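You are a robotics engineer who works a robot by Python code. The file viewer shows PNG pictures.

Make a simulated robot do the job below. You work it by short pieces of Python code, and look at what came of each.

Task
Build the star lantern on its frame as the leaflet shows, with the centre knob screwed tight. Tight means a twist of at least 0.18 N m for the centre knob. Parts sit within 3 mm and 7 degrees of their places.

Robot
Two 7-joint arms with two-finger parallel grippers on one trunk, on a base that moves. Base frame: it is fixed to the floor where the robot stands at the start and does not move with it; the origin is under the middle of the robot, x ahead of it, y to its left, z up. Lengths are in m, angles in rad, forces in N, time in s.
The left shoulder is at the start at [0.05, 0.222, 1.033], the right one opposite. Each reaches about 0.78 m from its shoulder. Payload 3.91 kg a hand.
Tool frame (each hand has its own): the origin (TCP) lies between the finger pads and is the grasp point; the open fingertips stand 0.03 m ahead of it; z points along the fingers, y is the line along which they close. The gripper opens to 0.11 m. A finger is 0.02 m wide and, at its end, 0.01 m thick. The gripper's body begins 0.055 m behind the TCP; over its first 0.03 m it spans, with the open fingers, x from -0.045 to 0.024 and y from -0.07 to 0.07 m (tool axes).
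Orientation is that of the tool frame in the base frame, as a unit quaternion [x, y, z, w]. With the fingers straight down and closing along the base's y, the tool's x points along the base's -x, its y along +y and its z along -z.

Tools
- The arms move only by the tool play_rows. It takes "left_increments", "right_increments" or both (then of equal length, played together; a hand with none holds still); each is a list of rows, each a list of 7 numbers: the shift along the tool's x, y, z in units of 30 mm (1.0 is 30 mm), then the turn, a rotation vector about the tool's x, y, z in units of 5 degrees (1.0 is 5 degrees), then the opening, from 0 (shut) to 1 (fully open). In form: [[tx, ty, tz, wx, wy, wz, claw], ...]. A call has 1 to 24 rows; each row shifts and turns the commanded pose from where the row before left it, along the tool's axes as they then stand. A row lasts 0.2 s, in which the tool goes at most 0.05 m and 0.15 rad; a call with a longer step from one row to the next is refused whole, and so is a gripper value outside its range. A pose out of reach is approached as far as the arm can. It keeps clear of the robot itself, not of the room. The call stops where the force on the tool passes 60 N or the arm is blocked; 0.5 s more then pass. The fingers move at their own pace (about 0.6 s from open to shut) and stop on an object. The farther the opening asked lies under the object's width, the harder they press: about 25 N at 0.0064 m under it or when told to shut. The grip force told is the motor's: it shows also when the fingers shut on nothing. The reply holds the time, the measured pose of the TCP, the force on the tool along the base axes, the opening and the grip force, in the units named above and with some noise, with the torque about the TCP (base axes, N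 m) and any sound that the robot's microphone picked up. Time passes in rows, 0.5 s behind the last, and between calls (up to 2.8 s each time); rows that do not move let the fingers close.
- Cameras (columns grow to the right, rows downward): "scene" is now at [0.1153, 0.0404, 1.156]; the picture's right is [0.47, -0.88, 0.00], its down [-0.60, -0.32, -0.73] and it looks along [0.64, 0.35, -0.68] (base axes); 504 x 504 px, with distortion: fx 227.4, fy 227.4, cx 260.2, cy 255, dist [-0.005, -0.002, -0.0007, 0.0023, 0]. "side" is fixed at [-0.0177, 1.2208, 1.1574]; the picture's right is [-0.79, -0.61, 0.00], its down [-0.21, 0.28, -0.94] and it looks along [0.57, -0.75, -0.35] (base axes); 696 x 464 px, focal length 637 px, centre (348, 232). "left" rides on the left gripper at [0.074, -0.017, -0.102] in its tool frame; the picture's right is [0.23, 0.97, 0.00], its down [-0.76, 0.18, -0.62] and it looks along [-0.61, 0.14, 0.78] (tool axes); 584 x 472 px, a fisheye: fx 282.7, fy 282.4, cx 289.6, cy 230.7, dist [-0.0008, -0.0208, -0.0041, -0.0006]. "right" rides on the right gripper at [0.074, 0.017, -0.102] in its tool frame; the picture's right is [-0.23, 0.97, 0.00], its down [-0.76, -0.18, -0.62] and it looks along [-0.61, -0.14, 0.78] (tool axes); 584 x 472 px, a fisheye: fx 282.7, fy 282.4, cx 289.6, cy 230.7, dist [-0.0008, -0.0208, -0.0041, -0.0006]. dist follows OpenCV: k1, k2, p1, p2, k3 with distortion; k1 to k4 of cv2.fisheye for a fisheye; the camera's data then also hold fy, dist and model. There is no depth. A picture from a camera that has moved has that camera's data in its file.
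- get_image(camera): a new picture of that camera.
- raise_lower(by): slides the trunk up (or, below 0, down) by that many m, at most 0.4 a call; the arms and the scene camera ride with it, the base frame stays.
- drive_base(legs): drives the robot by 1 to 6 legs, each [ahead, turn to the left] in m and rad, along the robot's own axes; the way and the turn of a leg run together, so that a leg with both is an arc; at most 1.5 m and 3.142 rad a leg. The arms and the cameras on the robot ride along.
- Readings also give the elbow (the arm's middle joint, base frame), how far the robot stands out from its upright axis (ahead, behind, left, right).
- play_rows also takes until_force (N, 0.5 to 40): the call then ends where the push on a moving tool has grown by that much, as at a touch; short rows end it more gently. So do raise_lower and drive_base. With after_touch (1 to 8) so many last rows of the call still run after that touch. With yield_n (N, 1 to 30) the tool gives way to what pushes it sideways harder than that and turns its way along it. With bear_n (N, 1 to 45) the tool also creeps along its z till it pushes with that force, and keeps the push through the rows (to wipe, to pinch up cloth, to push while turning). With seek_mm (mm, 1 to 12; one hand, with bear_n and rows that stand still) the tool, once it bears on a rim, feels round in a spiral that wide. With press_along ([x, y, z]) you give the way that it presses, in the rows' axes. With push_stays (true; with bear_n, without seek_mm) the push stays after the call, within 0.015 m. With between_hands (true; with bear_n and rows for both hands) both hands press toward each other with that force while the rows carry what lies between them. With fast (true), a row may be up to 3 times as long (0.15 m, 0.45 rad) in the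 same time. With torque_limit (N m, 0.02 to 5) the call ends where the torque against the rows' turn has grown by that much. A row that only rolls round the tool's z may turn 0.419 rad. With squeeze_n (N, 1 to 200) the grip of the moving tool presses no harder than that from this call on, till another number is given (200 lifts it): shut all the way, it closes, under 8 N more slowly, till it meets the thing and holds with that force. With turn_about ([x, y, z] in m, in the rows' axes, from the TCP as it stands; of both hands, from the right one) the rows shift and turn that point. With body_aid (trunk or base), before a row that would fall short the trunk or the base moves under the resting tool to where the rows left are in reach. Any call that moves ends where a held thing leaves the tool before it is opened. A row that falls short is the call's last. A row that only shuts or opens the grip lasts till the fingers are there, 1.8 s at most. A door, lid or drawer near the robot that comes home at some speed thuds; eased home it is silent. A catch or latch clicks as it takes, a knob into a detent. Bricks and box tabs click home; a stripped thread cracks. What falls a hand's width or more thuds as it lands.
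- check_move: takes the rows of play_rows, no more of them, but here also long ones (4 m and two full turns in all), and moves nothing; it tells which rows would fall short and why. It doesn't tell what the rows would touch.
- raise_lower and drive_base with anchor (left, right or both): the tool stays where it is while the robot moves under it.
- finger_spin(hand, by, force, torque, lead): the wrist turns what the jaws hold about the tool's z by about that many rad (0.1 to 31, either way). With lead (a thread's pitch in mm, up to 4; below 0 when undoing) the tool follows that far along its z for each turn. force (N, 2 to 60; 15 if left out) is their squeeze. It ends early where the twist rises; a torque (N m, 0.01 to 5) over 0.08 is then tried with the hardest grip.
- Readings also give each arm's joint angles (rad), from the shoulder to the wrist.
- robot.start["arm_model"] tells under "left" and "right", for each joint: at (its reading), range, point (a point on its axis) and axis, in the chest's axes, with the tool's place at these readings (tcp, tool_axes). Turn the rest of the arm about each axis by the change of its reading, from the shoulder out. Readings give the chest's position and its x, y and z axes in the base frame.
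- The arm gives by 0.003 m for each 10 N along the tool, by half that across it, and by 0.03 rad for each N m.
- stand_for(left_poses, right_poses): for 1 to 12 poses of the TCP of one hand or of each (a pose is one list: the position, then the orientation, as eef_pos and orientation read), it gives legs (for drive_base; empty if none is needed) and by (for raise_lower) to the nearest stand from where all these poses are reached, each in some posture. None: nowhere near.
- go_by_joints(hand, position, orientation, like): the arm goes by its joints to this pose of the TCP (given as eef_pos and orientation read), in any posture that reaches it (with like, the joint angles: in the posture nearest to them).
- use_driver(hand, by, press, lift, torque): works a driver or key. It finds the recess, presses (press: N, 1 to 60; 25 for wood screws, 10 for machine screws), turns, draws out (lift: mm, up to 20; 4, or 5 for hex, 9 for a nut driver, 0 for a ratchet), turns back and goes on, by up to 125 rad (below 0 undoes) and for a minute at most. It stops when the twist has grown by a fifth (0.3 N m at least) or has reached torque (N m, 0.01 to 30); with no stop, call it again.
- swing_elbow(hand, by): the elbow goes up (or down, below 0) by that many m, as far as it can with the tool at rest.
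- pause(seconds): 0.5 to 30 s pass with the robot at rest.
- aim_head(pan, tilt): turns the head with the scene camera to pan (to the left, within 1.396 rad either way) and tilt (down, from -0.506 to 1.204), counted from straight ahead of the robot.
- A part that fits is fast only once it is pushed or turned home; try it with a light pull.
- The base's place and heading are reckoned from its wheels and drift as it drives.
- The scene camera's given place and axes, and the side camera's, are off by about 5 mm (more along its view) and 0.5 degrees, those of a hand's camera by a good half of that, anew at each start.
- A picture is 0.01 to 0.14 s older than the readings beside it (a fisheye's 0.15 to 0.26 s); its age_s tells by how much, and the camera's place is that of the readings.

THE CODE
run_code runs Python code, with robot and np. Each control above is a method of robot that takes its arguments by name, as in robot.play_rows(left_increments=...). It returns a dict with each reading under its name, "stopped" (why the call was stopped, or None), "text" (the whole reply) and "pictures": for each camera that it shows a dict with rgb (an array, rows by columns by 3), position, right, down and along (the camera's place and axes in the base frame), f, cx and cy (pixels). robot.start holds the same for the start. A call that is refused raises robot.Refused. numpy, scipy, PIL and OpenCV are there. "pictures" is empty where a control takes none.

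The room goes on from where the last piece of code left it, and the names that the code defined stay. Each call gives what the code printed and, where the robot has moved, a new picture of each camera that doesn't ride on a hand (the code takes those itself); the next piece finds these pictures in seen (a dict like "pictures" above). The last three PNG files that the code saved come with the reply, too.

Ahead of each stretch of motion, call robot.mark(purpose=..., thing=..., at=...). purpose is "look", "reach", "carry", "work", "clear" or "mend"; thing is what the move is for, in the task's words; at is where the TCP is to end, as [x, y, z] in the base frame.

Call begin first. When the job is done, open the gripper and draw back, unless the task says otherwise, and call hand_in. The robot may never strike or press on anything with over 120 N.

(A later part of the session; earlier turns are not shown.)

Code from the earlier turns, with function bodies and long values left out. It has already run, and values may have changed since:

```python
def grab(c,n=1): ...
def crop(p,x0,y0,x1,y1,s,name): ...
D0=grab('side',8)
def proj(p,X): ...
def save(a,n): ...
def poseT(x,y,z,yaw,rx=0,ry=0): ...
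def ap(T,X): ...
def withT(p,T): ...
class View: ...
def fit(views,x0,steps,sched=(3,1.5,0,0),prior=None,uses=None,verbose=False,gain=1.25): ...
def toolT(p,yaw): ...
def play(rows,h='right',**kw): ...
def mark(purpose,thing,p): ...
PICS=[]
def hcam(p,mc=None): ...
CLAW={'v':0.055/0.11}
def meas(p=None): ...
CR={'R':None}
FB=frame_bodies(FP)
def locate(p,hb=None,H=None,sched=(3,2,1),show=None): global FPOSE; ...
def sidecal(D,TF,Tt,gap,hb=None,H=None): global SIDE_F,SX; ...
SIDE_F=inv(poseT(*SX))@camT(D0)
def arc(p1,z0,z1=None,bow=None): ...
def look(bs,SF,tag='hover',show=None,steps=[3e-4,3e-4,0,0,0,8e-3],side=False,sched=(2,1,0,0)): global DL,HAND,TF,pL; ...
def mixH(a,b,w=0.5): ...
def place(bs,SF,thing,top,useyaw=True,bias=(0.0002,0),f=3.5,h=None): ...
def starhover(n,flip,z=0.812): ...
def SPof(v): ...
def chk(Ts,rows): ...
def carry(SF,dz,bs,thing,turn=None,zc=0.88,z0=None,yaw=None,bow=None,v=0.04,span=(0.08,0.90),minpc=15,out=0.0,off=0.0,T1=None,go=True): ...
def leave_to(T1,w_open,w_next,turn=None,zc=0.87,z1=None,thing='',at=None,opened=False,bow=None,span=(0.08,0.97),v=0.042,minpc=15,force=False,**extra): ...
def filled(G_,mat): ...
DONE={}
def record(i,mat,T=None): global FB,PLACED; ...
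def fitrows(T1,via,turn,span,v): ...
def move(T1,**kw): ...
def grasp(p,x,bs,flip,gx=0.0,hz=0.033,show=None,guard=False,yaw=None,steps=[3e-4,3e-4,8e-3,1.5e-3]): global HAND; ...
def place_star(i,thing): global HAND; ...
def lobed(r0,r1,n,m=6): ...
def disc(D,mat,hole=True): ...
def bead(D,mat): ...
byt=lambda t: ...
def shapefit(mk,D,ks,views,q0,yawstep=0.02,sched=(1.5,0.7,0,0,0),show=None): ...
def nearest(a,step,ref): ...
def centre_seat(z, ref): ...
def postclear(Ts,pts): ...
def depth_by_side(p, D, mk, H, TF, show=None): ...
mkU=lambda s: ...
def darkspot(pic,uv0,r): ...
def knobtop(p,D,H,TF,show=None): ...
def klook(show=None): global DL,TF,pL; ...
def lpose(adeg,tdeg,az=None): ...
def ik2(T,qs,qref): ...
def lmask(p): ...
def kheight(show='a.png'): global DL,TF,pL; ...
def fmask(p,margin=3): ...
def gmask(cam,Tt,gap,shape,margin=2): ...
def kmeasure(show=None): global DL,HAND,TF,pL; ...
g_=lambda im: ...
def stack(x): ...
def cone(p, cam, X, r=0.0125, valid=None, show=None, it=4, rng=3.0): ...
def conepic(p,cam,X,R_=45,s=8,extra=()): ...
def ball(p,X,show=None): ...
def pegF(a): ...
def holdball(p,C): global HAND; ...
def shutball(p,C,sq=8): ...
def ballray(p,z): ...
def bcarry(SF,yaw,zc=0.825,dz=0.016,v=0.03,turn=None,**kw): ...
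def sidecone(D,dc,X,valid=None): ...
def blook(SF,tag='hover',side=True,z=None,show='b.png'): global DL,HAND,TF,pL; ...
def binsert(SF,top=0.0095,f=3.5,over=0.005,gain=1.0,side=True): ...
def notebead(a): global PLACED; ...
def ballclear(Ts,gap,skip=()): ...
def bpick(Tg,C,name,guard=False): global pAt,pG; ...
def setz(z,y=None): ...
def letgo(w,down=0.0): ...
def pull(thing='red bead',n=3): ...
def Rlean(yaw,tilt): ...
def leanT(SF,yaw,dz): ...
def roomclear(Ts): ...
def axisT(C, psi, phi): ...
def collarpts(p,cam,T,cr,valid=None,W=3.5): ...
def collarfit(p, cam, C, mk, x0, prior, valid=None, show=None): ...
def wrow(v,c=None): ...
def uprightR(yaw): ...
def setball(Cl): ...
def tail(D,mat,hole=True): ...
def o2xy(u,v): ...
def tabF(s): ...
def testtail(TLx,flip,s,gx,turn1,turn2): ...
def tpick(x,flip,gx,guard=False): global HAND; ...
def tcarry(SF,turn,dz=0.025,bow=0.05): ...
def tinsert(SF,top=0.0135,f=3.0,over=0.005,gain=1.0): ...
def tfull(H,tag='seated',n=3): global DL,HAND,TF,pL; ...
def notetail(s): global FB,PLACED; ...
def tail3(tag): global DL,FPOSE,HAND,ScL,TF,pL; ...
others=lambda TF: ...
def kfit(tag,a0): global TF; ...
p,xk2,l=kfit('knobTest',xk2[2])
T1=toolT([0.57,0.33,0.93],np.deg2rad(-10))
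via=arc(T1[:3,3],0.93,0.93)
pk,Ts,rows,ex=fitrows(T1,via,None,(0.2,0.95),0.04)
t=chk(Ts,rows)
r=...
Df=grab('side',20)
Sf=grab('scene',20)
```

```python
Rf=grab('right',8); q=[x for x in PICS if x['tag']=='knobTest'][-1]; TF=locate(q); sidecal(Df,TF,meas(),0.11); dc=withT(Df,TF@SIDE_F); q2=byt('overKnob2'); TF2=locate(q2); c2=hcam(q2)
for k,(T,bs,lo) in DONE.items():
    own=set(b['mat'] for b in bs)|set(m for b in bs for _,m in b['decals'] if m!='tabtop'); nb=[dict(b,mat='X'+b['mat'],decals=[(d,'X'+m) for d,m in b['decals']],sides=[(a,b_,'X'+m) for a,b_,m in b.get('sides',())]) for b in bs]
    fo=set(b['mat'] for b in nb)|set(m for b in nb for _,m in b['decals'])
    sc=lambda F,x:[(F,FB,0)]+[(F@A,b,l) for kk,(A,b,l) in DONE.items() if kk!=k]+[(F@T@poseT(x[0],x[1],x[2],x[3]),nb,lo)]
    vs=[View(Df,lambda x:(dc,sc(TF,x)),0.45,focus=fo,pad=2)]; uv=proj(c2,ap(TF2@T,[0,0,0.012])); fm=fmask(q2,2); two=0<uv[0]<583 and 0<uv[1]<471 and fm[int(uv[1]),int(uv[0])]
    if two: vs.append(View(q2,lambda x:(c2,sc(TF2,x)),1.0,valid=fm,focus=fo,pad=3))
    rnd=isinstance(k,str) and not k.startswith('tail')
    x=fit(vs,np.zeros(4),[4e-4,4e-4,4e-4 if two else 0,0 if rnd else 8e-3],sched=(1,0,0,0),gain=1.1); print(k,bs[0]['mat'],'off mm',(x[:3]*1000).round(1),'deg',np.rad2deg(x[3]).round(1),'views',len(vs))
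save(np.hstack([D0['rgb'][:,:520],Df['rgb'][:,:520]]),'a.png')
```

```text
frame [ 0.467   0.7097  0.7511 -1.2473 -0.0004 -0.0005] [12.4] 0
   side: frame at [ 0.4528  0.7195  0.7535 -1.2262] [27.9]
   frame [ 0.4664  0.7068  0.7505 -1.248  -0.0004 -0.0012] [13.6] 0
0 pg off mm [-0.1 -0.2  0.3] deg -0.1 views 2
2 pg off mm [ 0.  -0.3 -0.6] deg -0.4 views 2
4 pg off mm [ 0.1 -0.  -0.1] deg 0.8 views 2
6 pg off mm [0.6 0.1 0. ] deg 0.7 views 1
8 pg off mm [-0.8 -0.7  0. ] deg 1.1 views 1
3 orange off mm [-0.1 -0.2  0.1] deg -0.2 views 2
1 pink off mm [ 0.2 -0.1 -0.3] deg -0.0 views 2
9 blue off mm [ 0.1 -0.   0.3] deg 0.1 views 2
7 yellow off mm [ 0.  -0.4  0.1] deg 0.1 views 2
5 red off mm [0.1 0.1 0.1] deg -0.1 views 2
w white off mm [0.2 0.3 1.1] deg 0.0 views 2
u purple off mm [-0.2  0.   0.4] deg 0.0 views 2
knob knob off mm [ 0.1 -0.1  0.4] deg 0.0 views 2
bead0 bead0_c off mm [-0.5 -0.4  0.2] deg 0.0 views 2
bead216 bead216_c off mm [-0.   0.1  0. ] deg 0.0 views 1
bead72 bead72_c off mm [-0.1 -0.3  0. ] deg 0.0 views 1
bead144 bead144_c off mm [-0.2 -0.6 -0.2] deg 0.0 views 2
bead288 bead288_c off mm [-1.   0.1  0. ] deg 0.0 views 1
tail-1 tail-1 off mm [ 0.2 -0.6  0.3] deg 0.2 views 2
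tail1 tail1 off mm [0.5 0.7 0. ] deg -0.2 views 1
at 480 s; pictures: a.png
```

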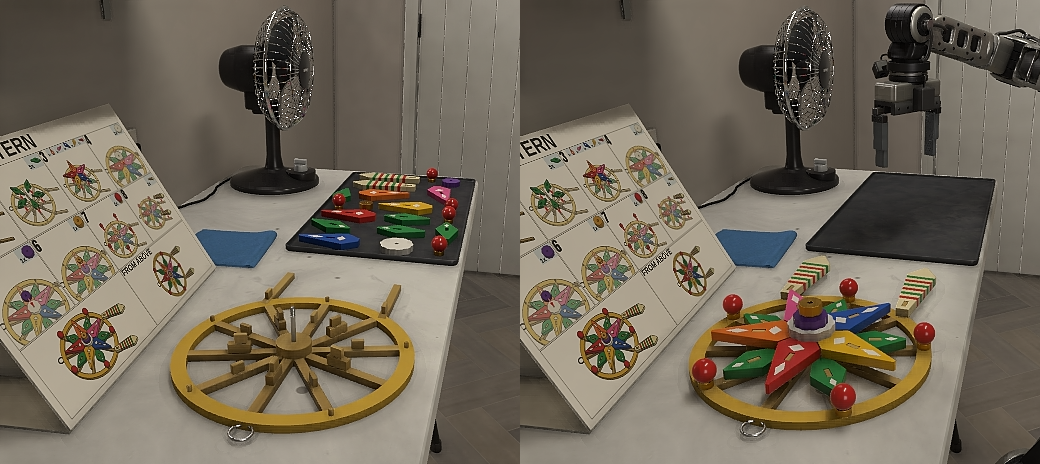

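Request:
hand_in()

```text
Handed in.
```

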